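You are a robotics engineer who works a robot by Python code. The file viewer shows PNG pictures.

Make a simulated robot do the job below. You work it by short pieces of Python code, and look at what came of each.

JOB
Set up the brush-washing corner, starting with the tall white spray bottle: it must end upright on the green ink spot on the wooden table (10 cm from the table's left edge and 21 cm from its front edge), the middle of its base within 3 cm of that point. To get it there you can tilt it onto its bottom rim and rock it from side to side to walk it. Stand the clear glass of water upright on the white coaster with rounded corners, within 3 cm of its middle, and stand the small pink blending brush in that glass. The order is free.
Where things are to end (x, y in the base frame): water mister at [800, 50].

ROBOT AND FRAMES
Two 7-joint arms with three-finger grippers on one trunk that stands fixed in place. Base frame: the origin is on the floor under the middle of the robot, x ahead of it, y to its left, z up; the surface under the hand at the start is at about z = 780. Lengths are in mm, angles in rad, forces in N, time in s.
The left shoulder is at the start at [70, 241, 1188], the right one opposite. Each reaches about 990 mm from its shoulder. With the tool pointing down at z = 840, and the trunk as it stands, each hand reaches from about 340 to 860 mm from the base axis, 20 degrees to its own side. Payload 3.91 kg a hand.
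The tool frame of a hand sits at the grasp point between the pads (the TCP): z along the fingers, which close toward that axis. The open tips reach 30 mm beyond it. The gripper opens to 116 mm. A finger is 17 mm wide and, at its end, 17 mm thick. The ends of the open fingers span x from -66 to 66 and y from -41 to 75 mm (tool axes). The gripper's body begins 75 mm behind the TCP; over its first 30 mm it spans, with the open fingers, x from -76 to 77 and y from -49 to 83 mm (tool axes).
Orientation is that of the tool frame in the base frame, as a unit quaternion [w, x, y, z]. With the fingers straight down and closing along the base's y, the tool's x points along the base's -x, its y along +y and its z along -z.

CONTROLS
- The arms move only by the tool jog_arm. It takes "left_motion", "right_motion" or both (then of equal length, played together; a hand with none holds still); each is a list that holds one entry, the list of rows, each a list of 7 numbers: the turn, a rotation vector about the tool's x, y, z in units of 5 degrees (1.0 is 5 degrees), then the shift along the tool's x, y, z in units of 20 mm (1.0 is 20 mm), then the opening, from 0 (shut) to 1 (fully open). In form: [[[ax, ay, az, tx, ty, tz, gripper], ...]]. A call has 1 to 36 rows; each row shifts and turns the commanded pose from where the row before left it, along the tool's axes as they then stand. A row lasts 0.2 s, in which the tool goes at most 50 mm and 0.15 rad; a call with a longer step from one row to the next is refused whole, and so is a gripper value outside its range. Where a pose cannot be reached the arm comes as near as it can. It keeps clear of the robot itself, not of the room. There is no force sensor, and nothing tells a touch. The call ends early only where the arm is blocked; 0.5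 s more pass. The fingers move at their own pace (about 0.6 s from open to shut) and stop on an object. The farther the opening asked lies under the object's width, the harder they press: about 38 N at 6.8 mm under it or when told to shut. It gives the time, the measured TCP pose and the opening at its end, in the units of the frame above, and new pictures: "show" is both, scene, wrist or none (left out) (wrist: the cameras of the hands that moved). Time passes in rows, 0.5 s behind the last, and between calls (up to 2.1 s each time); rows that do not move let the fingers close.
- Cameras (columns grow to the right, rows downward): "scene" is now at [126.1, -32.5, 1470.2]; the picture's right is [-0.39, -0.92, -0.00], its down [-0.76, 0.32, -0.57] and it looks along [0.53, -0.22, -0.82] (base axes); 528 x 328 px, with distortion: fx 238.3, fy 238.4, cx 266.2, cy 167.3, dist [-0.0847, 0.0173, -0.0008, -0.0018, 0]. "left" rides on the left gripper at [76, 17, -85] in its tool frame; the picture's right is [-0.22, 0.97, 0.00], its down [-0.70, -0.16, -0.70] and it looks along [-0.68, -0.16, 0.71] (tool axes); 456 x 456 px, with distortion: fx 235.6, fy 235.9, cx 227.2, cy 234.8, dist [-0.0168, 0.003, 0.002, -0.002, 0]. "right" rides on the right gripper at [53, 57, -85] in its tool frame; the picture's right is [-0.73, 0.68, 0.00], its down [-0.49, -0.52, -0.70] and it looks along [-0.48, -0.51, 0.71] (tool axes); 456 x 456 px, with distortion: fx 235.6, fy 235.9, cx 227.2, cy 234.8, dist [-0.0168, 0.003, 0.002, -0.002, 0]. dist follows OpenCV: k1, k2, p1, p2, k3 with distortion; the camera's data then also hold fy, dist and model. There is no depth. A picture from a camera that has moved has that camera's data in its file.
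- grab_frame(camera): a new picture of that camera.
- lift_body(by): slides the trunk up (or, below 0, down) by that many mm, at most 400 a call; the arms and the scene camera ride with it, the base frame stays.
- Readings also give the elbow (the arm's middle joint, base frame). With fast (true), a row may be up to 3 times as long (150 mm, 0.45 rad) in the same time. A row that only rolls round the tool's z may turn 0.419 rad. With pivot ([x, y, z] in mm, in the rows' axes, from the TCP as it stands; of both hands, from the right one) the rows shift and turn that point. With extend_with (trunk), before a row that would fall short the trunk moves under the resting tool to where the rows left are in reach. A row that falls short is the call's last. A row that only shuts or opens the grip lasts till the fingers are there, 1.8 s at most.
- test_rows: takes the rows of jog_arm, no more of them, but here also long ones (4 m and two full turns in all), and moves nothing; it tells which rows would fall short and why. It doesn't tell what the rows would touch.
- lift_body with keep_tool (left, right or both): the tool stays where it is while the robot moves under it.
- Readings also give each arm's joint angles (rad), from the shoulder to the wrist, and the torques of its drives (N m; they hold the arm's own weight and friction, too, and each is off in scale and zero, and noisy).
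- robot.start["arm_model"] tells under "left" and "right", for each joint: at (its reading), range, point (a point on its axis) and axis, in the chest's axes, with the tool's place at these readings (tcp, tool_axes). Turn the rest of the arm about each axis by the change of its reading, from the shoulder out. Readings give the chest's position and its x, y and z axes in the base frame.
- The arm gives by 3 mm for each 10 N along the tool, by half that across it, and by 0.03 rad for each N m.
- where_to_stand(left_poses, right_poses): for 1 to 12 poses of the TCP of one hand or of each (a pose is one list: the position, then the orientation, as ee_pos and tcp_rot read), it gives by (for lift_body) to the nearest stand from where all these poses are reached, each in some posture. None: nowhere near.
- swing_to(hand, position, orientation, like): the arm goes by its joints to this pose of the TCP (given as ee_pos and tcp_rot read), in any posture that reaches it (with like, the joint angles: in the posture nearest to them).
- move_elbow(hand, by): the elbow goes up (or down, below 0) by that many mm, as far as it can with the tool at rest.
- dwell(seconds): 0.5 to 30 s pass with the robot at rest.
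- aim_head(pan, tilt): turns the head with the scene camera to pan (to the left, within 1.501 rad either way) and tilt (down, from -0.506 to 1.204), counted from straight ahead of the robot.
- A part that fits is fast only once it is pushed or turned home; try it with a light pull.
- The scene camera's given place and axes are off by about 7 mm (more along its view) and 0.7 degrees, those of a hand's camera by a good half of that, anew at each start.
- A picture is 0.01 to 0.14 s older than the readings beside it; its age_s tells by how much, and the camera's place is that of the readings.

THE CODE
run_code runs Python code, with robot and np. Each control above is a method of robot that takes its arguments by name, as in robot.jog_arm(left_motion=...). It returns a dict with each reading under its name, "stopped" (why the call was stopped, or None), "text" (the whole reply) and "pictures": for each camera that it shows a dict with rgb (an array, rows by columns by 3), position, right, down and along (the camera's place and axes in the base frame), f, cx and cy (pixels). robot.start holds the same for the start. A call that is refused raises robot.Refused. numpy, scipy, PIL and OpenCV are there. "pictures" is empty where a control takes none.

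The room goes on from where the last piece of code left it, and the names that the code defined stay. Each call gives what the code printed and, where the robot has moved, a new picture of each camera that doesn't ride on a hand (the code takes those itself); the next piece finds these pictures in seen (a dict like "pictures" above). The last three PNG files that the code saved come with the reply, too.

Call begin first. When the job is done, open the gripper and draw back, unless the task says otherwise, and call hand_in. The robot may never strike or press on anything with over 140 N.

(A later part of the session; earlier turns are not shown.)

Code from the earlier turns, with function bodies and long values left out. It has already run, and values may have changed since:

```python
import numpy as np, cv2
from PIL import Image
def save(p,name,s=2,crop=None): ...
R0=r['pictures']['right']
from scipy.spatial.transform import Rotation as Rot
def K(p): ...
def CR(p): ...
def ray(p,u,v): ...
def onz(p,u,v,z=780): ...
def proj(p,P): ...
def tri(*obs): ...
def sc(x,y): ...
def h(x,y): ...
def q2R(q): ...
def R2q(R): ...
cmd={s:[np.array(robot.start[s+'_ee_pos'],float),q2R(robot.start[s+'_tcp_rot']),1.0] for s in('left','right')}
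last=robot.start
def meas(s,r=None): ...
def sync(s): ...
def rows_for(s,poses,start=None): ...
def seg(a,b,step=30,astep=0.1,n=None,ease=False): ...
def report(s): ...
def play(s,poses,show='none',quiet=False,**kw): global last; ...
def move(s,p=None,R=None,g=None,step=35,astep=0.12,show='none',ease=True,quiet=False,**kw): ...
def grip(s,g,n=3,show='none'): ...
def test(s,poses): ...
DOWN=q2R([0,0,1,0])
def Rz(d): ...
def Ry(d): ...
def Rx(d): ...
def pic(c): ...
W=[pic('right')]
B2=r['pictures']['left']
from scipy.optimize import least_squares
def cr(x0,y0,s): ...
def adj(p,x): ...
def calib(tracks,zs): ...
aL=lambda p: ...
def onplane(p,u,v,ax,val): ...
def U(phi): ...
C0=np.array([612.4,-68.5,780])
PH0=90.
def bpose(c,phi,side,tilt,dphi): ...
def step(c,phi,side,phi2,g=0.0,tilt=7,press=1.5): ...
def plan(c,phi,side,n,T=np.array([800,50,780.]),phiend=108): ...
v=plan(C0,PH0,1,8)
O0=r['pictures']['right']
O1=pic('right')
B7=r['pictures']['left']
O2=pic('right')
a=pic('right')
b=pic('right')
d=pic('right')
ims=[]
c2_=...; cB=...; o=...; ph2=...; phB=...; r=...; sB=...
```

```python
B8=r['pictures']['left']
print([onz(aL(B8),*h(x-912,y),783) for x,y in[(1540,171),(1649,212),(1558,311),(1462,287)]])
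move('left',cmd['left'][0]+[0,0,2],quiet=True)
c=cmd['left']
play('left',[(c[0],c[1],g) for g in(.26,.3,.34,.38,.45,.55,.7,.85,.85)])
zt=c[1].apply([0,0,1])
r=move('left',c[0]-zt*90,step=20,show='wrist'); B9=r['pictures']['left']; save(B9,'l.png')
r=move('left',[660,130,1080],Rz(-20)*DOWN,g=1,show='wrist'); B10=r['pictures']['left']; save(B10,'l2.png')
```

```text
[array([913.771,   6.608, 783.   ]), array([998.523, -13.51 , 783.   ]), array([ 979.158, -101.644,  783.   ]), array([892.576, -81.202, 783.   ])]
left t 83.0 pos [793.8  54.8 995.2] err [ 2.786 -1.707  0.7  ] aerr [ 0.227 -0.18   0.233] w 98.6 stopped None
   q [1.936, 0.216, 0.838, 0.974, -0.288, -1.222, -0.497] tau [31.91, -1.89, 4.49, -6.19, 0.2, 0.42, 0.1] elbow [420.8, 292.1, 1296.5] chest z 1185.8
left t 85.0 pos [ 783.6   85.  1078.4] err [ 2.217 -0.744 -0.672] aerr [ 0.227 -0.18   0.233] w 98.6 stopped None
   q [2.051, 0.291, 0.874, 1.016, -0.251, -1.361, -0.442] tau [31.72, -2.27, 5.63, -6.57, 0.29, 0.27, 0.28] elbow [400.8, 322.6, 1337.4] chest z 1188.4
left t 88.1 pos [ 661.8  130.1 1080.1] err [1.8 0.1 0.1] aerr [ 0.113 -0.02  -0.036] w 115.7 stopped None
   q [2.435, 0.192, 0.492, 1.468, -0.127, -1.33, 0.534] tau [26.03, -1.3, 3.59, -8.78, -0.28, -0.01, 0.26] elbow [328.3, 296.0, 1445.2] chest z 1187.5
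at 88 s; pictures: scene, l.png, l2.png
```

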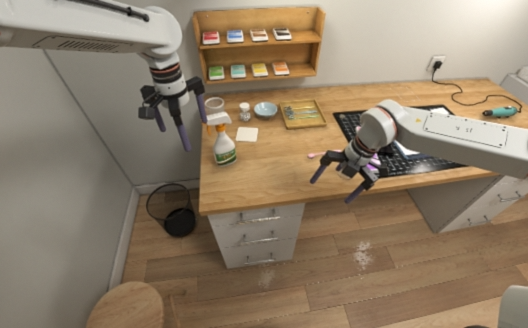

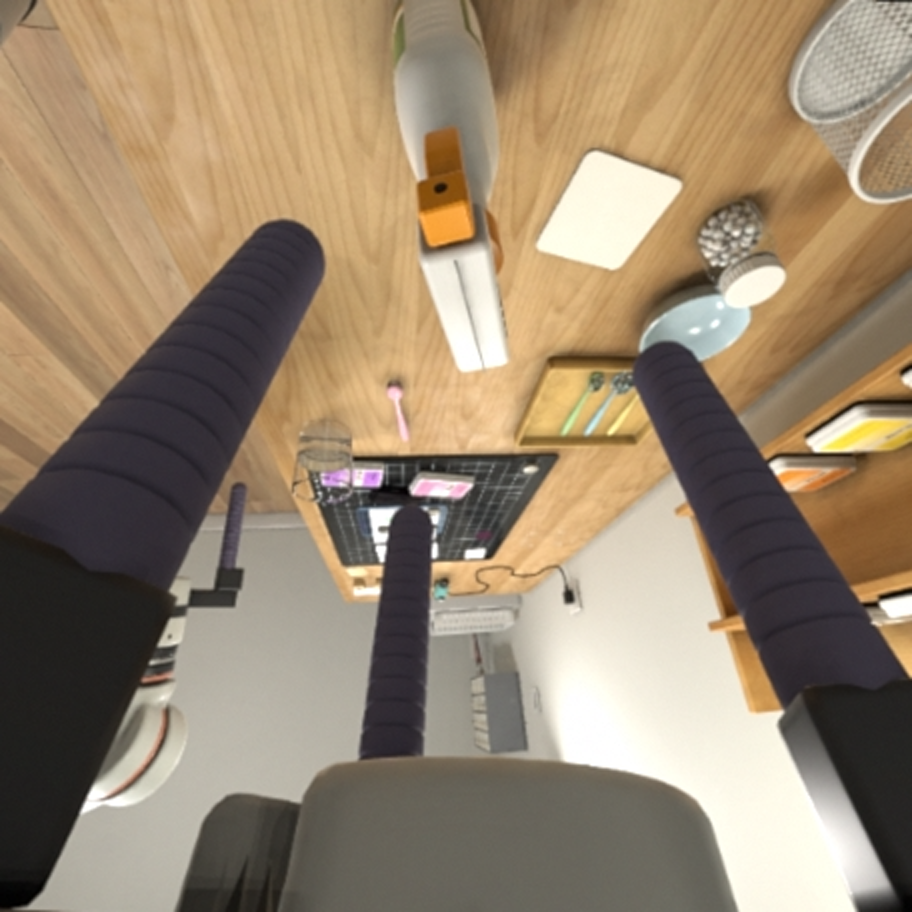

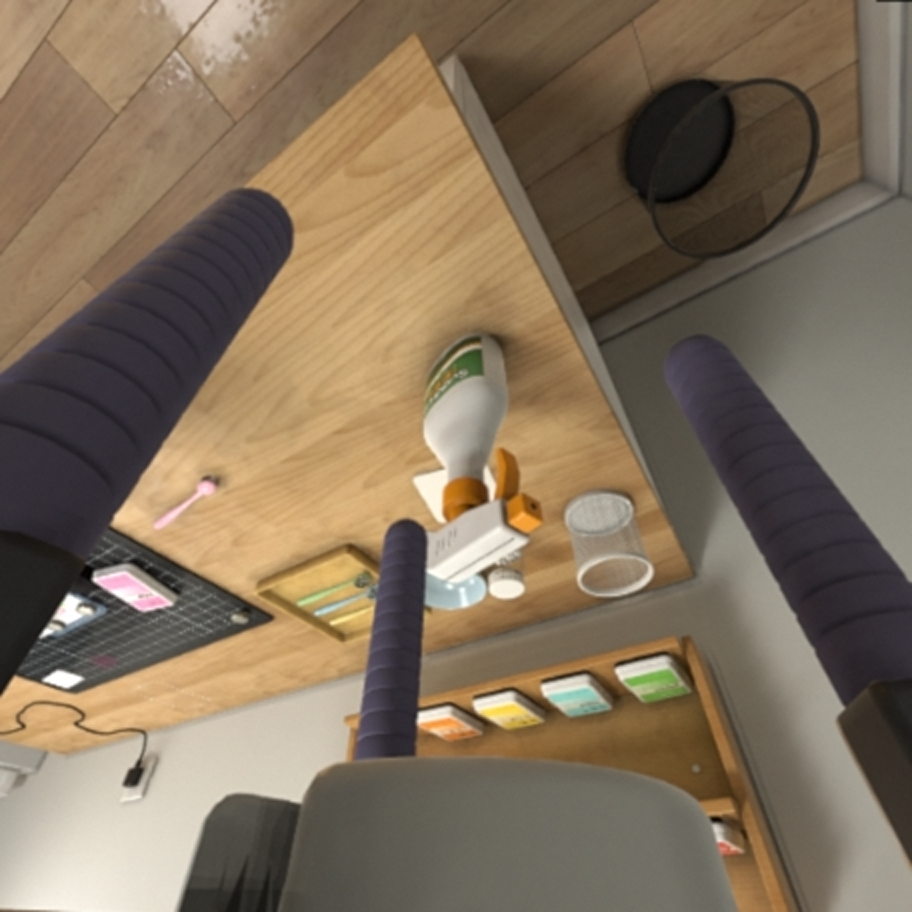

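```python
def over(p,curves,name=None,s=2,crop=None,cols=[(255,0,0),(0,0,255),(0,200,0),(255,0,255),(0,255,255)]):
    crop=crop or (0,0,p['rgb'].shape[1],p['rgb'].shape[0])
    im=cv2.resize(p['rgb'][crop[1]:crop[3],crop[0]:crop[2]],None,fx=s,fy=s,interpolation=cv2.INTER_CUBIC).copy()
    for i,cv in enumerate(curves):
        for u in (proj(p,cv)-crop[:2]+.5)*s-.5:
            if abs(u).max()<1e4: cv2.circle(im,(int(round(u[0])),int(round(u[1]))),1,cols[i%len(cols)],-1)
    if name: Image.fromarray(im).save(name)
    return im
th=np.linspace(0,2*np.pi,48,endpoint=False)
def circ(c,r,z): return np.c_[c[0]+r*np.cos(th),c[1]+r*np.sin(th),np.full(len(th),z)]
se=np.c_[41*np.sign(np.cos(th))*abs(np.cos(th))**.75,24*np.sign(np.sin(th))*abs(np.sin(th))**.75,0*th]
over(aL(B10),[Rz(108.2).apply(se)+[800,50,781],circ([800,50],16.5,961)],'ov.png',6,(190,150,290,300))
print('seam',tri((aL(B9),*h(455,260)),(aL(B10),*h(518,540))),'expected',np.array([800,50,1006])+40.8*U(108.2))
move('right',[520,-400,1050],quiet=True)
move('right',[540,-600,1130],Rz(47)*DOWN)
move('left',[600,-120,1080],Rz(-50)*DOWN,quiet=True)
r=move('left',[640,-265,900],Rz(-66)*DOWN,show='wrist'); G1=r['pictures']['left']; save(G1,'l.png')
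move('left',[560,-265,1000],Rz(-30)*DOWN,quiet=True)
r=move('left',[540,-360,930],Rz(-5)*DOWN,show='wrist'); G2=r['pictures']['left']; save(G2,'l2.png')
```

```text
seam (array([ 786.937,   89.801, 1009.808]), [0.2, 0.2]) expected [ 787.257   88.759 1006.   ]
right t 93.8 pos [ 541.  -600.6 1129. ] err [ 1.  -0.6 -1. ] aerr [0.059 0.151 0.18 ] w 115.7 stopped None
   q [2.37, 1.347, 1.028, 1.456, 0.859, 2.307, 1.552] tau [19.0, -11.72, 9.97, -2.97, -0.14, -0.05, -0.14] elbow [160.1, -593.0, 1254.9] chest z 1186.8
left t 100.2 pos [ 637.5 -246.2  922.9] err [-2.5 18.8 22.9] aerr [-0.408 -0.418  2.086] w 115.7 stopped None
   q [1.524, -0.375, 1.534, 0.651, -1.011, -1.829, 0.487] tau [28.24, -2.66, 3.65, 1.13, 0.04, -0.1, 0.17] elbow [402.3, 74.8, 1171.4] chest z 1187.0
left t 104.4 pos [ 546.3 -299.9  984.9] err [ 6.3 60.1 54.9] aerr [-0.229  0.01  -9.009] w 115.7 stopped None
   q [1.656, -0.398, 1.541, 0.88, -0.862, -1.902, 1.644] tau [24.3, -0.08, 6.14, -0.61, -0.11, 0.07, 0.14] elbow [398.7, 67.3, 1209.1] chest z 1182.0
at 104 s; pictures: scene, ov.png, l.png, l2.png
```

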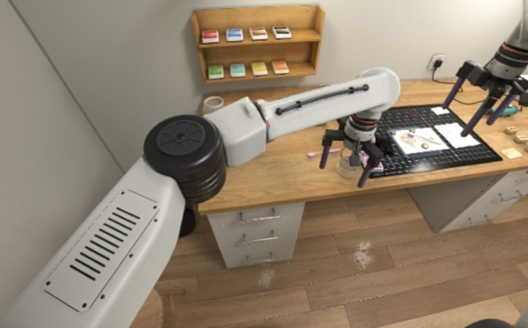

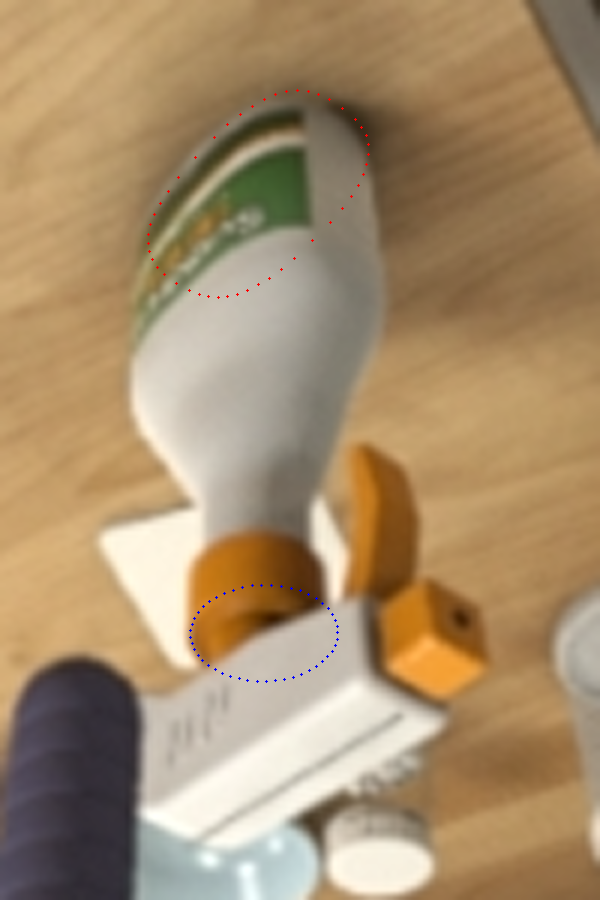

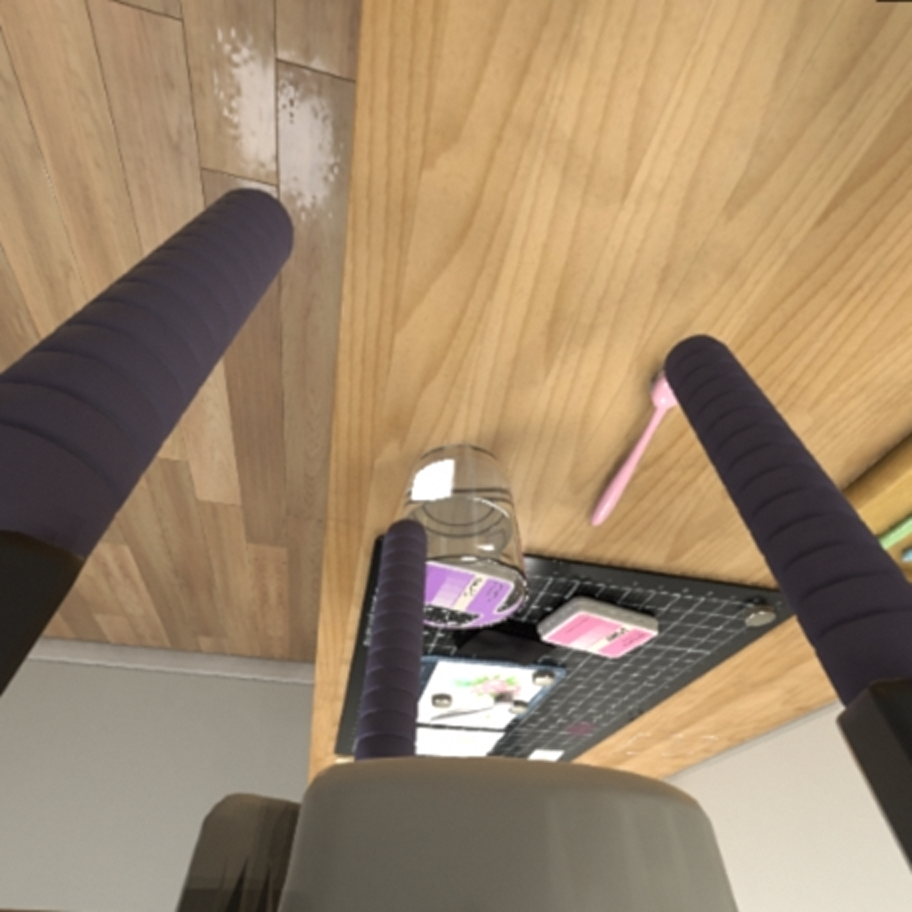

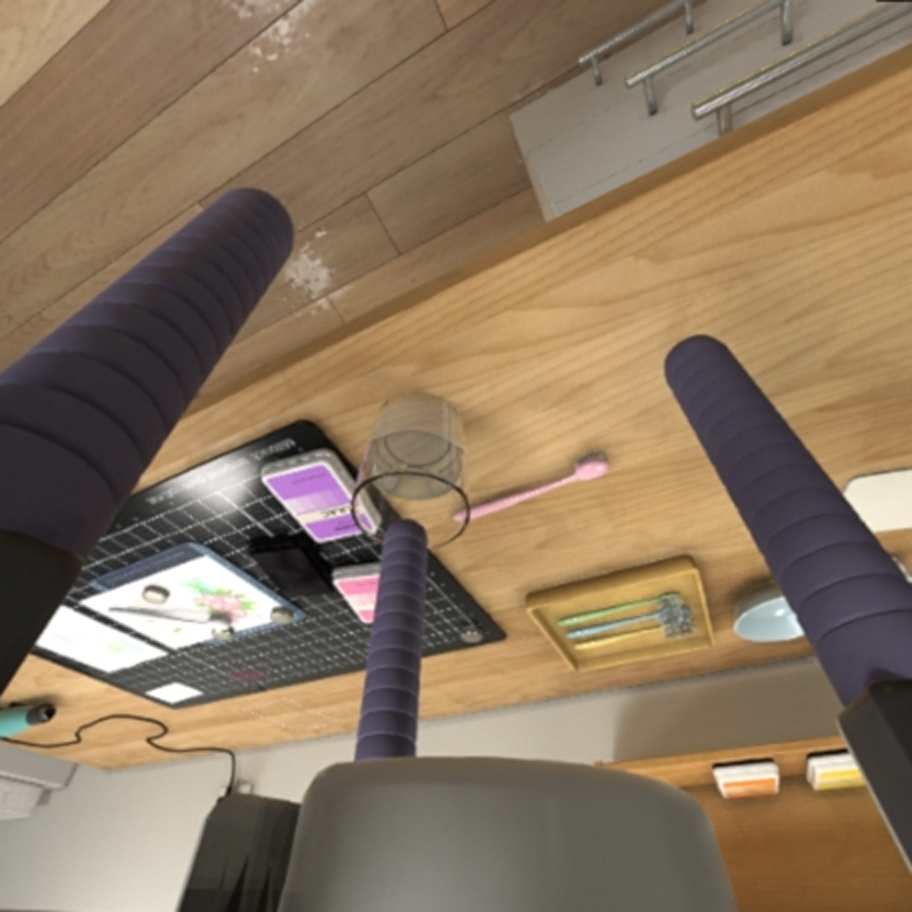

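```python
print(last['text'])
sync('left')
r=move('left',[560,-200,1020],Rz(-40)*DOWN,show='wrist'); G3=r['pictures']['left']
save(G1,'g1.png',8,(190,210,290,325)); save(G2,'g2.png',8,(165,185,315,285))
```

```text
t: 104.4
left_ee_pos: [546.3, -299.9, 984.9]
left_tcp_rot: [0.0, 0.122, 0.993, -0.002]
left_gripper_width: 115.7
left_joint angles: [1.656, -0.398, 1.541, 0.88, -0.862, -1.902, 1.644]
left_joint torques: [24.3, -0.08, 6.14, -0.61, -0.11, 0.07, 0.14]
left_elbow: [398.7, 67.3, 1209.1]
left hand out of reach, approached as far as the arm can: row 4 (row 4: joint 2 at its end (1 is at the shoulder); short by 24.0 mm and 0.087 rad)
right_ee_pos: [540.8, -600.5, 1129.3]
right_tcp_rot: [0.0, -0.396, 0.918, 0.001]
right_gripper_width: 115.7
right_joint angles: [2.337, 1.347, 1.084, 1.454, 0.826, 2.342, 1.541]
right_joint torques: [18.89, -10.46, 10.07, -2.92, -0.08, -0.02, -0.04]
right_elbow: [158.2, -593.4, 1248.6]
left joints allow a turn about the tool's z of: [4.712, -1.396]
trunk travel left (down, up): [-725.0, 115.0]
chest position: [3.9, -3.9, 1182.0]
chest axes: [[1.0, 0.0001, -0.0041], [-0.0001, 1.0, 0.0032], [0.0041, -0.0032, 1.0]]
head pan, tilt: [-0.152, 0.848]
left t 105.9 pos [ 560.9 -202.2 1018.8] err [ 0.9 -2.2 -1.2] aerr [-0.294 -0.137 -0.24 ] w 115.7 stopped None
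   q [1.63, -0.098, 1.651, 1.237, -0.869, -2.026, 1.314] tau [27.03, -1.56, 8.39, 0.59, -0.01, -0.13, 0.23] elbow [435.3, 170.8, 1212.8] chest z 1187.3
at 106 s; pictures: scene, g1.png, g2.png
```

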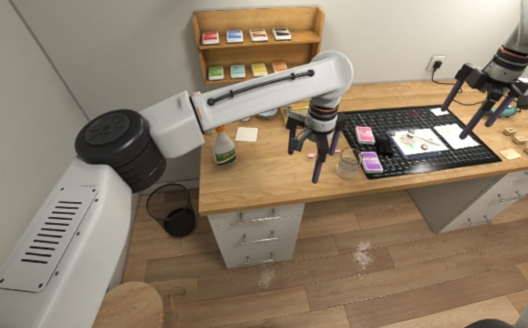

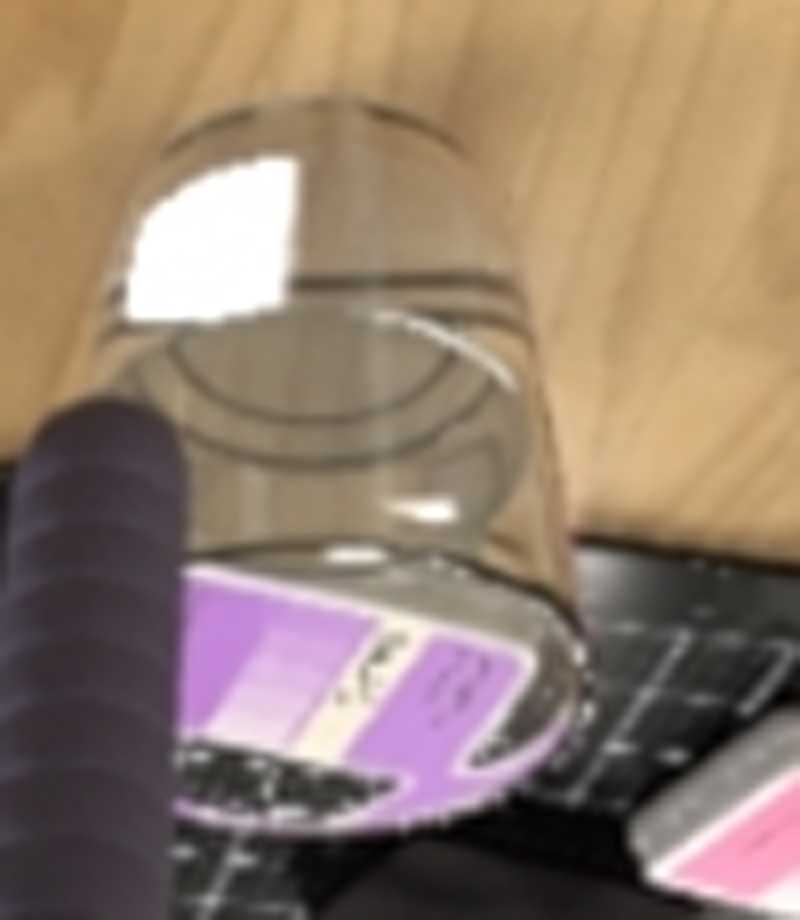

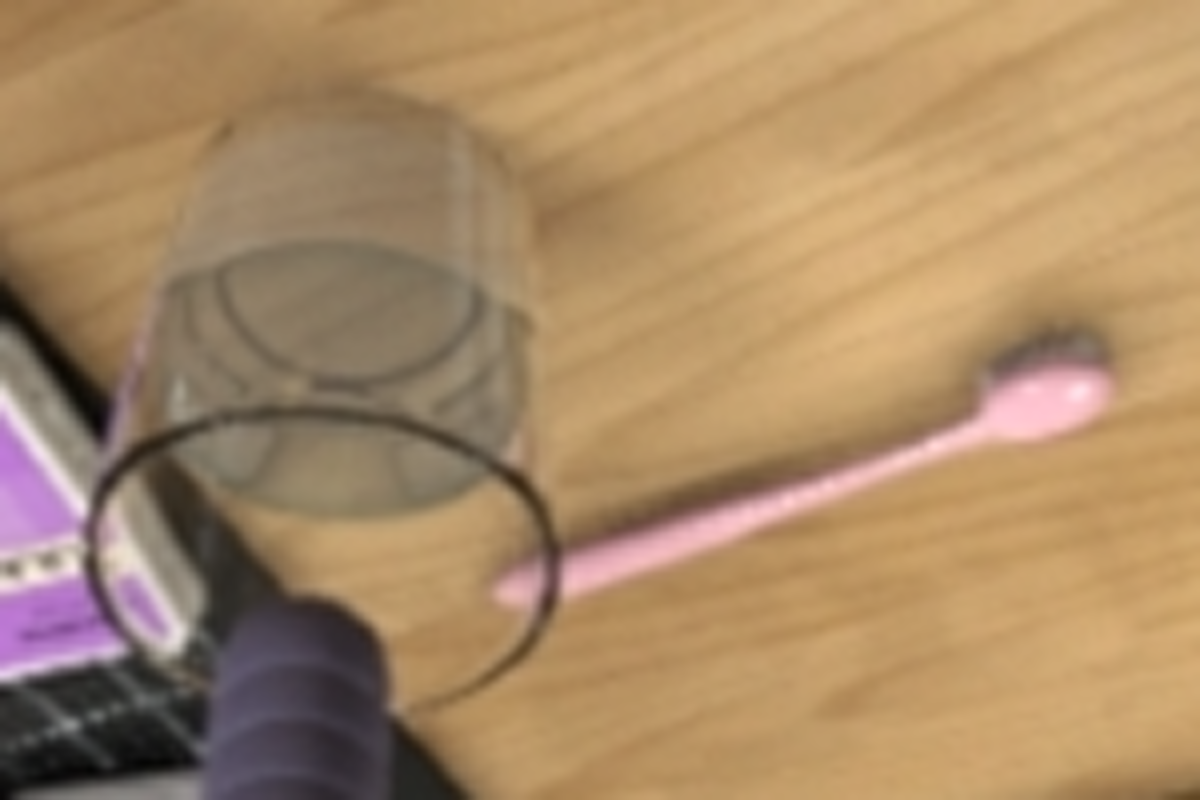

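```python
def play(s,poses,show='none',quiet=False,**kw):
    global last
    for i in range(0,len(poses),36):
        ch=poses[i:i+36]
        last=robot.jog_arm(**{s+'_motion':[rows_for(s,ch)]},show=show if i+36>=len(poses) else 'none',**kw)
        cmd[s]=[np.array(ch[-1][0],float),ch[-1][1],ch[-1][2]]
        if last['stopped'] or 'out of reach' in last['text'] or 'short by' in last['text']:
            print('STOPPED/SHORT',last['text']); sync(s); raise RuntimeError('short')
    if not quiet: report(s)
    return last
g1=cr(190,210,8);g2=cr(165,185,8)
def fitcirc(obs,x0,z=None):
    def f(v):
        zz=v[3] if z is None else z
        return np.array([np.linalg.norm(onz(p,a,b,zz)[:2]-v[:2])-v[2] for p,a,b in obs])
    s=least_squares(f,x0); print(s.x,np.round(s.fun,1)); return s.x
rim=[(aL(G2),*g2(*q)) for q in[(92,550),(130,460),(215,420),(300,412),(420,428),(520,485),(553,570),(520,655),(450,700),(130,645)]]+[(aL(G1),*g1(*q)) for q in[(250,552),(400,547),(500,580),(578,670),(545,760),(420,820),(300,832),(200,815)]]
GR=fitcirc(rim,[665,-395,37,880])
wat=[(aL(G2),*g2(*q)) for q in[(175,285),(320,242),(450,265),(525,380),(480,475),(350,518),(230,490)]]+[(aL(G1),*g1(*q)) for q in[(150,355),(300,308),(450,335),(528,430),(490,530)]]
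fitcirc(wat,[665,-395,33,830])
base=[(aL(G2),*g2(*q)) for q in[(225,130),(340,88),(450,118)]]+[(aL(G1),*g1(*q)) for q in[(170,150),(320,98),(460,148)]]
print([np.linalg.norm(onz(p,a,b,782)[:2]-GR[:2]) for p,a,b in base])
cs=[circ(GR,GR[2],GR[3]),circ(GR,GR[2]-2,832),circ(GR,GR[2]-4,781)]
a=over(aL(G1),cs,s=6,crop=(180,205,300,330));b=over(aL(G2),cs,s=6,crop=(150,170,270,295));
u=proj(aL(G3),[GR[0],GR[1],830])[0].astype(int)
c=over(aL(G3),cs,s=6,crop=(u[0]-60,u[1]-62,u[0]+60,u[1]+63))
Image.fromarray(np.hstack([a,b,c])).save('ov.png')
print('brush end',tri((aL(G1),*h(594,524)),(aL(G2),*g2(495,595)),(aL(B2),*h(187,606))))
print('brush head',tri((aL(G2),*g2(1050,400)),(aL(B7),*h(691,329)),(aL(B2),*h(291,591))))
```

```text
[ 674.293 -398.391   38.572  871.002] [-0.8  0.7  0.3 -0.5  0.1  0.6 -0.7  0.2  1.   0.7 -0.7  0.8  0.2 -1.1 -0.6  0.1  0.4 -0.8]
[ 674.277 -400.14    35.351  825.939] [ 0.5 -0.8  1.4 -0.4 -0.3  0.1 -0.4 -0.6 -0.1  0.4 -0.6  0.8]
[np.float64(34.12568335939064), np.float64(34.344995363018505), np.float64(33.54721222349232), np.float64(33.98443155708997), np.float64(35.658944604771804), np.float64(34.59953301133836)]
brush end (array([ 793.356, -426.438,  777.279]), [1.5, 1.6, 2.5])
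brush head (array([ 770.21 , -286.277,  792.467]), [0.7, 1.4, 0.9])
at 106 s; pictures: none, as the robot has not moved
```

View /workdir/runs/start0/ov.png

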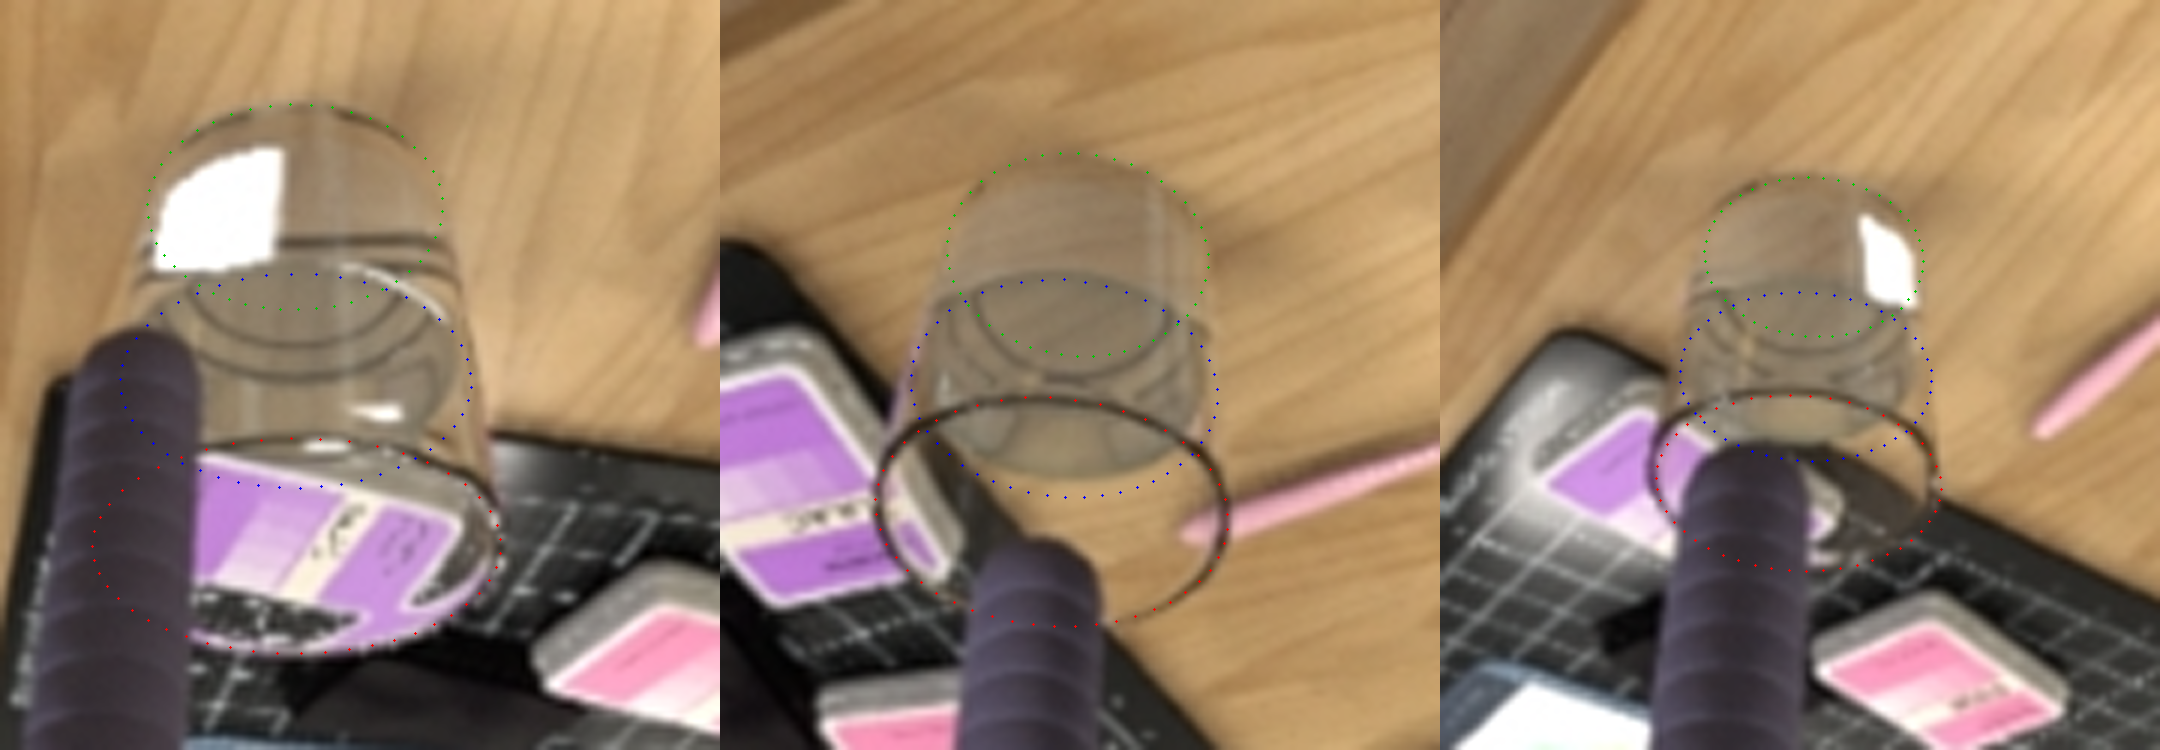

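```python
move('left',[560,40,1100],Rz(-60)*DOWN)
GC=np.array([673.7,-398.5]);CO=np.array([946.,-47.4])
def gpose(c,psi,lam=60,zc=850,s=8,r=54):
    R=Rz(psi)*Ry(-lam)*Rz(-90)*DOWN
    return np.array([c[0],c[1],zc])+R.apply([0,r/2,-s]),R
def P7(p,R): return [*map(float,p),*R2q(R)]
pk=gpose(GC,5);pl=gpose(CO,32,zc=853)
print(pk[0],pl[0])
print(robot.where_to_stand(right_poses=[P7(*pk),P7(*pl),P7(pl[0]+[0,0,50],pl[1])])['text'])
pre=(pk[0]+[-110,-10,90],pk[1],1)
test('right',[pre,(pk[0],pk[1],1),(pl[0],pl[1],1)])
AM=robot.start['arm_model']
def fk(s,q,cz=None,pts=False):
    m=AM[s];T=np.eye(4);P=[]
    for i in range(7):
        a=np.array(m['axis'][i]);a/=np.linalg.norm(a);p=np.array(m['point'][i])
        P.append((T@np.r_[p,1])[:3])
        R=Rot.from_rotvec(a*(q[i]-m['at'][i])).as_matrix();Ti=np.eye(4);Ti[:3,:3]=R;Ti[:3,3]=p-R@p;T=T@Ti
    C=np.array(last['chest axes']).T;c=np.array(last['chest position'],float)
    if cz is not None: c[2]=cz
    tcp=C@(T@np.r_[m['tcp'],1])[:3]+c;R=Rot.from_matrix(C@T[:3,:3]@np.array(m['tool_axes']).T)
    return (tcp,R,[C@x+c for x in P]) if pts else (tcp,R)
print(fk('right',last['right_joint angles'])[0],last['right_ee_pos'])
def ik(s,p,R,q0,cz=None,w=0.3):
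    rg=np.array(AM[s]['range'])
    def f(q):
        a,b=fk(s,q,cz);return np.r_[a-p,300*(b*R.inv()).as_rotvec(),w*(q-q0)]
    r=least_squares(f,np.clip(q0,rg[:,0]+.02,rg[:,1]-.02),bounds=(rg[:,0]+.01,rg[:,1]-.01));return r.x,np.linalg.norm(r.fun[:6])
rng=np.random.default_rng(0);rg=np.array(AM['right']['range'])
for i in range(24):
    q,e=ik('right',*pk,rng.uniform(rg[:,0],rg[:,1]),1120)
    if e<1:
        qq=q
        for p,R,_ in seg((*pk,1),(*pl,1),n=5): qq,e2=ik('right',p,R,qq,1120)
        print(q,fk('right',q,1120,True)[2][3].round(),'->',qq,round(e2,1))
```

```text
left t 108.6 pos [ 560.5   38.3 1100. ] err [ 0.5 -1.7  0. ] aerr [-0.073 -0.355 -0.101] w 115.7 stopped None
   q [1.679, 0.503, 1.766, 1.735, -0.635, -2.248, 1.014] tau [26.11, -1.88, 9.6, 0.09, -0.05, -0.16, 0.2] elbow [406.6, 393.2, 1235.3] chest z 1192.0
[ 680.247 -397.927  877.383] [951.573 -43.917 880.383]
by: -200.0
right hand would fall short: row 1, 2, 3 (row 1: joint 7 at its end (1 is at the shoulder); short by 132.0 mm and 1.257 rad; another posture of the arm reaches the last pose; with extend_with the robot looks for a place from which the rows are in reach)
[ 535.853 -597.771 1132.861] [539.2, -600.8, 1128.5]
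[ 2.174  1.286  0.547  1.986 -2.78  -0.547 -2.992] [ 184. -591. 1166.] -> [ 1.693  0.094  0.638  0.723 -2.817  0.217 -2.823] 0.0
[ 2.174  1.286  0.547  1.986 -2.78  -0.547 -2.992] [ 184. -591. 1166.] -> [ 1.693  0.094  0.638  0.723 -2.817  0.217 -2.823] 0.0
[ 2.429  0.949  0.099  1.985 -0.356  0.546  0.625] [ 237. -540. 1264.] -> [ 1.639  0.152  0.848  0.723 -0.177 -0.21   0.836] 0.0
[ 0.546  1.347  2.369  1.985  0.349  0.707 -0.82 ] [ 144. -596. 1043.] -> [ 1.191  0.183  2.158  0.723  1.004  0.661 -2.005] 0.0
[ 2.263  1.235  0.427  1.986 -2.852 -0.535 -2.874] [ 192. -586. 1184.] -> [ 1.69   0.098  0.651  0.723 -2.852  0.215 -2.799] 0.0
[ 2.263  1.235  0.427  1.986 -2.852 -0.535 -2.874] [ 192. -586. 1184.] -> [ 1.69   0.098  0.651  0.723 -2.852  0.215 -2.799] 0.0
[ 2.436  0.701 -0.058  1.985  2.852 -0.639 -1.751] [ 277. -481. 1314.] -> [ 1.596  0.185  0.992  0.723  2.479  0.234 -2.176] 0.0
[ 2.352  1.146  0.287  1.985 -0.099  0.525  0.2  ] [ 206. -574. 1211.] -> [ 1.67   0.122  0.733  0.723  0.158 -0.207  0.608] 0.0
[ 2.436  0.896  0.061  1.985 -0.419  0.561  0.729] [ 245. -528. 1276.] -> [ 1.631  0.159  0.878  0.723 -0.259 -0.214  0.892] 0.0
[ 1.199  1.407  1.645  1.986 -2.533 -0.635  2.879] [ 156. -601. 1089.] -> [ 1.328  0.237  1.755  0.723 -1.522 -0.504  1.503] 0.0
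[ 0.391  1.3    2.556  1.985  0.367  0.742 -0.914] [ 139. -592. 1023.] -> [ 1.161  0.161  2.257  0.723  0.921  0.698 -2.041] 0.0
[ 2.289  0.093 -0.389  1.985 -0.907  1.028  1.734] [ 366. -287. 1340.] -> [ 1.757 -0.231 -0.245  0.723 -1.546  0.544  2.894] 0.0
[ 2.014  1.341  0.743  1.985  0.152  0.567 -0.27 ] [ 176. -596. 1144.] -> [ 1.705  0.077  0.583  0.723  0.582 -0.227  0.337] 0.0
[ 0.663  1.369  2.235  1.985  0.336  0.689 -0.766] [ 147. -598. 1054.] -> [ 1.215  0.197  2.084  0.723  1.067  0.633 -1.98 ] 0.0
[ 0.559  1.349  2.354  1.985  0.347  0.705 -0.813] [ 144. -597. 1045.] -> [ 1.194  0.185  2.15   0.723  1.011  0.658 -2.002] 0.0
[ 0.391  1.299  2.556  1.986 -2.39  -0.742  2.613] [ 139. -592. 1023.] -> [ 1.155  0.156  2.281  0.723 -1.875 -0.706  1.456] 0.0
at 109 s; pictures: scene
```

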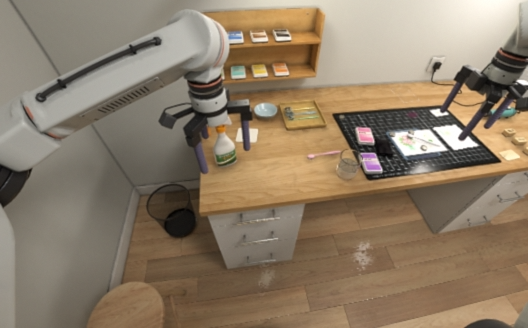

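```python
for cz in(1100,1020,960):
  for lam in(52,58):
    for psi0 in(-10,10):
      for q0 in([2.3,1.0,1.1,1.9,1.0,1.0,0.],[2.3,1.0,1.1,1.9,-2.0,-1.0,0.]):
        a=gpose(GC,psi0,lam);b=gpose(CO,30,lam,zc=853)
        qq,e=ik('right',*a,np.array(q0),cz);Q=[qq]
        for p,R,_ in seg((*a,1),(*b,1),n=6): qq,e2=ik('right',p,R,qq,cz);Q.append(qq)
        Q=np.array(Q);print(cz,lam,psi0,round(e,1),round(e2,1),Q[0].round(2),Q[-1].round(2),'min|q6|',abs(Q[:,5]).min().round(2))
```

```text
1100 52 -10 0.0 0.0 [ 2.13  1.2   0.7   2.    0.36  0.93 -0.34] [ 1.52  0.16  1.37  0.61  1.69  0.59 -1.88] min|q6| 0.42
1100 52 -10 0.0 0.0 [ 2.48  0.47 -0.06  2.   -2.85 -0.56 -1.92] [ 1.76 -0.06  0.28  0.61 -2.85  0.42 -2.51] min|q6| 0.1
1100 52 10 0.0 0.0 [ 2.19  1.3   0.65  1.93  0.75  0.52 -0.79] [ 1.54  0.15  1.32  0.61  1.76  0.57 -1.89] min|q6| 0.32
1100 52 10 0.0 0.0 [ 1.8   1.38  1.11  1.93 -2.06 -0.63  2.5 ] [ 1.48  0.16  1.52  0.61 -1.29 -0.64  1.59] min|q6| 0.5
1100 58 -10 0.0 0.0 [ 2.06  1.24  0.74  2.04  0.14  0.96 -0.23] [ 1.79 -0.01  0.34  0.74  0.85 -0.27  0.36] min|q6| 0.12
1100 58 -10 0.0 0.0 [ 2.46  0.59 -0.    2.04 -2.85 -0.75 -1.95] [ 1.76  0.05  0.52  0.74 -2.85  0.23 -2.65] min|q6| 0.07
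1100 58 10 0.0 0.0 [ 2.09  1.37  0.74  1.97  0.49  0.48 -0.59] [ 1.54  0.23  1.29  0.74  1.73  0.39 -1.74] min|q6| 0.16
1100 58 10 0.0 0.0 [ 1.68  1.42  1.19  1.97 -2.32 -0.53  2.65] [ 1.47  0.24  1.48  0.74 -1.4  -0.47  1.65] min|q6| 0.34
1020 52 -10 0.0 0.0 [ 2.31  1.23  0.71  2.02  0.55  1.01 -0.56] [ 1.63  0.18  1.37  0.66  1.66  0.7  -1.85] min|q6| 0.57
1020 52 -10 0.0 0.0 [ 2.67  0.35 -0.14  2.02 -2.85 -0.38 -1.92] [ 1.9  -0.08  0.22  0.66 -2.85  0.51 -2.46] min|q6| 0.03
1020 52 10 0.0 0.0 [ 2.25  1.36  0.8   1.96  0.97  0.72 -1.1 ] [ 1.64  0.18  1.34  0.66  1.69  0.69 -1.86] min|q6| 0.53
1020 52 10 0.0 0.0 [ 2.05  1.39  1.03  1.96 -1.8  -0.77  2.39] [ 1.61  0.19  1.45  0.66 -1.2  -0.73  1.67] min|q6| 0.6
1020 58 -10 0.0 0.0 [ 2.25  1.28  0.75  2.08  0.35  1.02 -0.45] [ 1.63  0.26  1.35  0.8   1.62  0.52 -1.7 ] min|q6| 0.4
1020 58 -10 0.0 0.0 [ 2.67  0.44 -0.1   2.08 -2.85 -0.57 -1.91] [ 1.92  0.03  0.42  0.8  -2.85  0.3  -2.55] min|q6| 0.03
1020 58 10 0.0 0.0 [ 2.23  1.42  0.81  2.    0.81  0.63 -0.96] [ 1.64  0.26  1.33  0.8   1.64  0.52 -1.7 ] min|q6| 0.39
1020 58 10 0.0 0.0 [ 1.99  1.44  1.07  2.   -2.   -0.66  2.47] [ 1.6   0.27  1.44  0.8  -1.33 -0.56  1.73] min|q6| 0.47
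960 52 -10 0.0 0.0 [ 2.41  1.23  0.75  2.01  0.69  1.09 -0.71] [ 1.71  0.17  1.39  0.64  1.66  0.79 -1.89] min|q6| 0.68
960 52 -10 0.0 0.0 [ 2.78  0.27 -0.18  2.01 -2.85 -0.22 -1.95] [ 1.98 -0.1   0.16  0.64 -2.85  0.61 -2.43] min|q6| 0.01
960 52 10 0.0 0.0 [ 2.3   1.37  0.9   1.95  1.07  0.86 -1.25] [ 1.72  0.17  1.36  0.64  1.69  0.78 -1.89] min|q6| 0.65
960 52 10 0.0 0.0 [ 2.19  1.38  1.03  1.95 -1.63 -0.89  2.34] [ 1.69  0.18  1.44  0.64 -1.12 -0.81  1.68] min|q6| 0.68
960 58 -10 0.0 0.0 [ 2.37  1.29  0.78  2.07  0.5   1.08 -0.61] [ 1.7   0.26  1.39  0.8   1.61  0.62 -1.74] min|q6| 0.53
960 58 -10 0.0 0.0 [ 2.79  0.35 -0.15  2.07 -2.85 -0.41 -1.91] [ 2.01 -0.    0.35  0.8  -2.85  0.39 -2.5 ] min|q6| 0.05
960 58 10 0.0 0.0 [ 2.28  1.43  0.9   2.    0.95  0.76 -1.13] [ 1.71  0.26  1.37  0.8   1.63  0.62 -1.74] min|q6| 0.51
960 58 10 0.0 0.0 [ 2.13  1.44  1.06  2.   -1.8  -0.78  2.39] [ 1.68  0.26  1.44  0.8  -1.26 -0.65  1.74] min|q6| 0.55
at 109 s; pictures: none, as the robot has not moved
```

```python
move('left',[540,120,1060],Rz(-50)*DOWN,quiet=True)
last=robot.lift_body(by=-190,keep_tool='both'); print(last['stopped']); report('left'); report('right')
LAM=53
pk=gpose(GC,-5,LAM); pl=gpose(CO,30,LAM,zc=853)
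p=np.array([560,-420,1030.])
q,e=ik('right',p,pk[1],np.array([2.3,1.23,.75,2.,.6,1.,-.6]));print(q,e)
last=robot.swing_to(hand='right',position=list(p),orientation=R2q(pk[1]),like=list(map(float,q)))
cmd['right']=[p,pk[1],1.0]; report('right')
test('right',[(pk[0]-pk[1].apply([0,0,90]),pk[1],1),(*pk,1),(pk[0]+[0,0,50],pk[1],1),(pl[0]+[0,0,40],pl[1],1),(*pl,1)])
r=robot.aim_head(pan=-0.3,tilt=0.6)
R1=pic('right');save(R1,'r.png')
```

```text
None
left t 113.4 pos [ 541.7  117.5 1061.8] err [ 1.7 -2.5  1.8] aerr [ 0.055 -0.152 -0.311] w 115.7 stopped None
   q [2.061, 0.63, 1.66, 1.653, -0.199, -2.433, 1.168] tau [21.56, -3.9, 7.91, -3.5, -0.16, 0.03, 0.1] elbow [350.8, 431.6, 1149.8] chest z 996.2
right t 113.4 pos [ 541.2 -600.8 1130.3] err [ 1.2 -0.8  0.3] aerr [ 0.105  0.046 -0.227] w 115.7 stopped None
   q [2.627, 1.018, 0.88, 1.056, 0.679, 2.758, 1.051] tau [20.74, -12.54, 7.91, -4.45, -0.23, -0.02, -0.04] elbow [195.1, -544.6, 1175.0] chest z 996.2
[ 2.575  1.6    1.068  2.237  0.793  1.534 -1.268] 0.0005787246206824929
right t 118.3 pos [ 559.9 -419.8 1029.1] err [-0.1  0.2 -0.9] aerr [-0.263 -0.082  0.075] w 115.7 stopped None
   q [2.702, 1.607, 0.96, 2.25, 0.782, 1.559, -1.278] tau [13.06, -11.65, 9.35, -4.97, -0.77, -0.75, -0.11] elbow [93.3, -609.7, 999.6] chest z 995.1
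every row is in reach
at 119 s; pictures: scene, r.png
```

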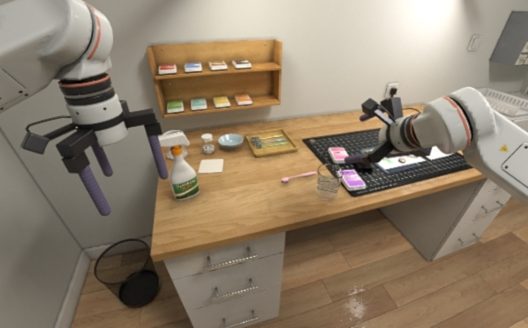

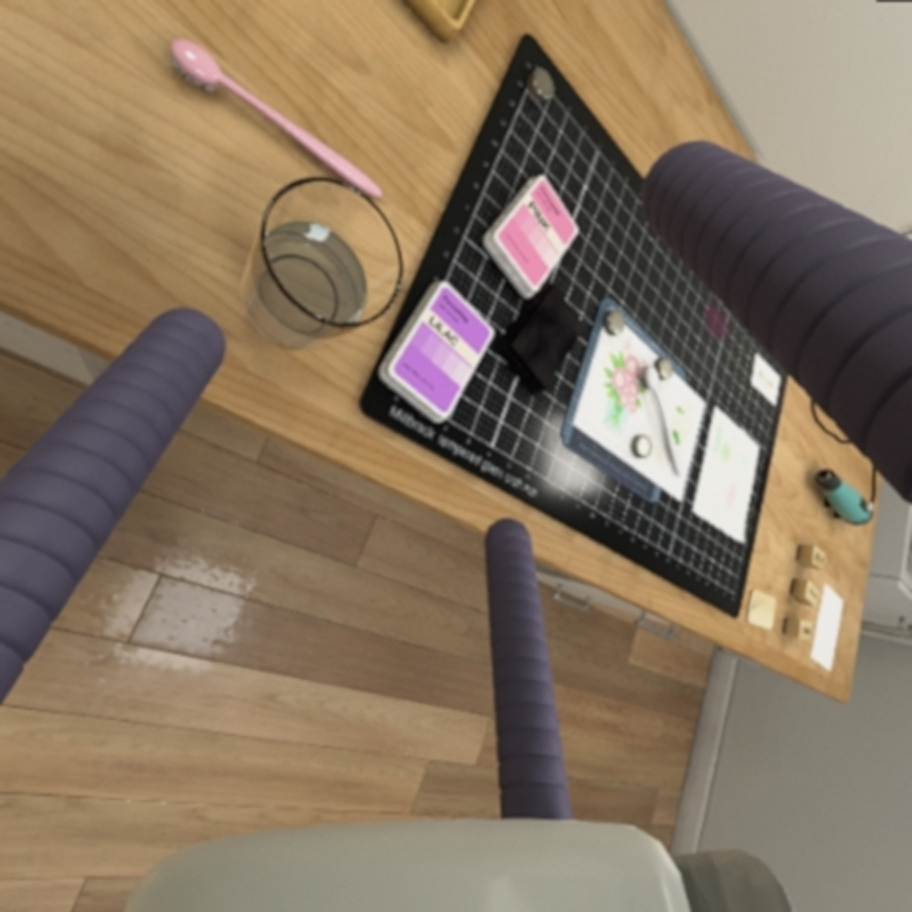

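```python
r=move('right',pk[0]-pk[1].apply([0,0,85]),pk[1],step=25,show='wrist'); R2=r['pictures']['right']
cs=[circ(GC,38.6,871),circ(GC,35,826),circ(GC,34.5,781)]
a=over(R1,cs,s=4,crop=(60,0,260,200));b=over(R2,cs,s=4,crop=(100,50,300,250))
Image.fromarray(np.hstack([a,b])).save('ov.png'); save(R2,'r.png')
```

```text
right t 121.4 pos [ 617.4 -391.8  928.9] err [1.503 1.643 1.368] aerr [-0.254  0.135 -0.111] w 115.7 stopped None
   q [2.424, 1.485, 0.888, 2.225, 0.649, 1.246, -0.939] tau [15.82, -8.75, 9.93, -3.27, -0.99, -0.59, -0.08] elbow [122.3, -609.8, 1024.2] chest z 994.8
at 121 s; pictures: scene, ov.png, r.png
```

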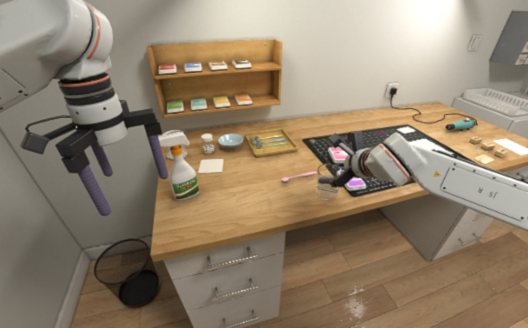

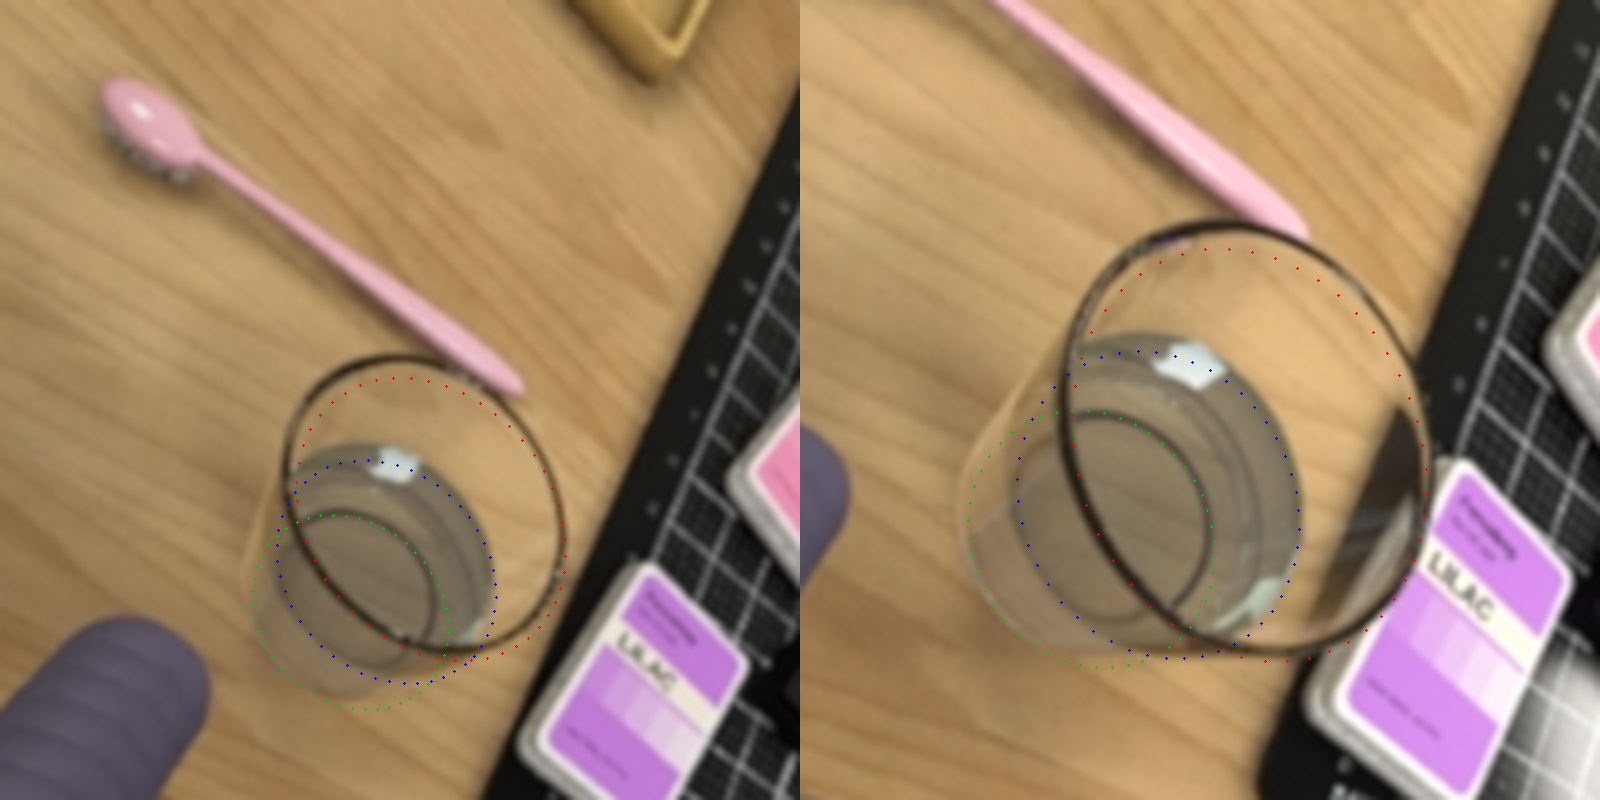

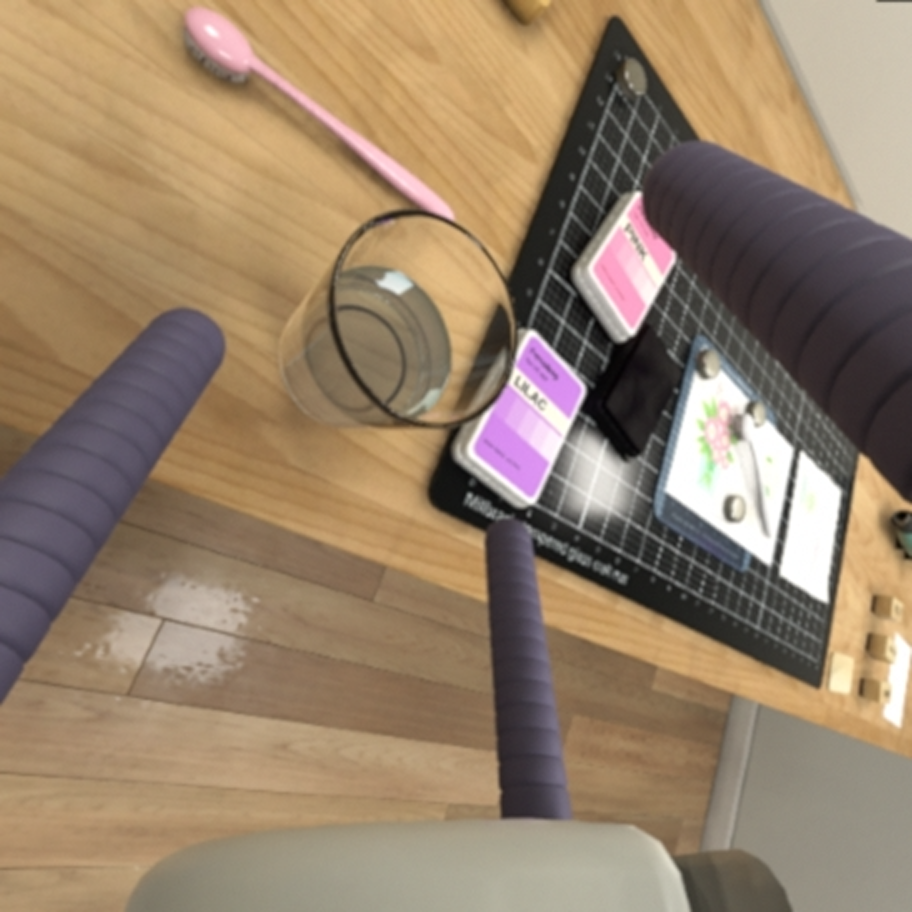

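```python
tr={'spot':[(O0,*h(430,544)),(O1,*h(347,533))],
'corner':[(O0,*h(637,527)),(O1,*h(554,537))],
'mat':[(R0,*h(676,452)),(R1,*h(527,32)),(R2,*h(615,13))],
'magnet':[(R0,*h(640,454)),(R1,*h(541,82)),(R2,*h(633,76))],
'bh':[(O1,*h(42,308)),(R1,*h(196,62)),(R2,*h(218,40)),(W[3],1720-1368,98)],
'be':[(R0,*h(601,302)),(R1,*h(382,196)),(R2,*h(455,220))],
'matn':[(R0,*h(457,231)),(R1,*h(358,408)),(R2,*h(425,502))],
'matr':[(R0,*h(189,534)),(R1,*h(739,615)),(R2,*h(820,688))],
'tabr':[(R0,*h(75,636)),(R1,*h(850,700))]}
known={'spot':[799.5,50.3,780],'corner':[587,148.5,780],'mat':[1040.2,-475,781.5],'bh':[770,-286.5,792]}
r1=cr(60,0,4);r2=cr(-100,50,4)
rimR=[(R1,*r1(*q)) for q in[(287,470),(320,385),(400,357),(490,392),(550,480),(560,560),(520,635),(450,651),(350,600),(305,535)]]+[(R2,*r2(*q)) for q in[(1065,400),(1100,290),(1220,225),(1340,270),(1410,370),(1430,480),(1380,615),(1280,652),(1170,615),(1090,510)]]
names=list(tr);X0=np.concatenate([tri(*tr[n])[0] for n in names])
def f(v):
    out=[v[:3]/0.007,v[3:6]/2.5]
    for i,n in enumerate(names):
        P=v[10+3*i:13+3*i]
        for p,a,b in tr[n]: out.append((proj(adj(p,v[:6]),P)[0]-[a,b])/1.0)
        if n in known: out.append((P-known[n])/2)
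        if n in('matn','matr','tabr'): out.append([(P[2]-781)/2])
    out.append([(np.linalg.norm(onz(adj(p,v[:6]),a,b,v[9])[:2]-v[6:8])-v[8])/1.5 for p,a,b in rimR])
    out.append([(np.linalg.norm(onz(p,a,b,v[9])[:2]-v[6:8])-v[8])/1.5 for p,a,b in rim])
    return np.concatenate(out)
s=least_squares(f,np.r_[np.zeros(6),GR,X0],loss='soft_l1',x_scale='jac')
XR=s.x[:6];print(np.degrees(XR[:3]),XR[3:],'glass',s.x[6:10],np.sqrt(np.mean(s.fun**2)))
for i,n in enumerate(names): print(n,s.x[10+3*i:13+3*i])
aR=lambda p:adj(p,XR)
fitcirc([(aR(p),a,b) for p,a,b in rimR],GR,z=s.x[9])
def fingers(P,R,w):
    r=w/2+8.5;out=[]
    for a in(90,210,330):
        c=np.array([r*np.cos(np.radians(a)),r*np.sin(np.radians(a))])
        out.append(P+R.apply(np.vstack([circ(c,8.5,z) for z in(22,0,-22)]+[circ(c,4,30)])))
    return out
over(aR(R2),fingers(*meas('right'),116)+[circ(s.x[6:8],s.x[8],s.x[9])],'ov.png',s=3)
GC=s.x[6:8].copy();GH=s.x[9]
```

```text
[ 0.041 -0.334  0.091] [-0.212  0.187  6.437] glass [ 675.445 -399.589   38.841  870.15 ] 0.8187027568570608
spot [800.318  49.97  780.396]
corner [586.849 148.34  779.426]
mat [1041.861 -473.416  783.123]
magnet [1007.209 -506.508  787.247]
bh [ 770.474 -287.342  792.444]
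be [ 787.714 -420.543  784.633]
matn [ 628.04  -473.126  781.069]
matr [  629.874 -1114.748   781.331]
tabr [  591.308 -1645.39    781.155]
[ 675.714 -399.741   38.902  871.002] [ 0.2  0.2  0.4  0.7 -1.  -0.9  0.7  0.4 -0.7 -0.8  0.2 -0.4 -0.2  0.5 -0.  -0.4  0.7  0.   0.4 -0.1]
at 121 s; pictures: ov.png
```

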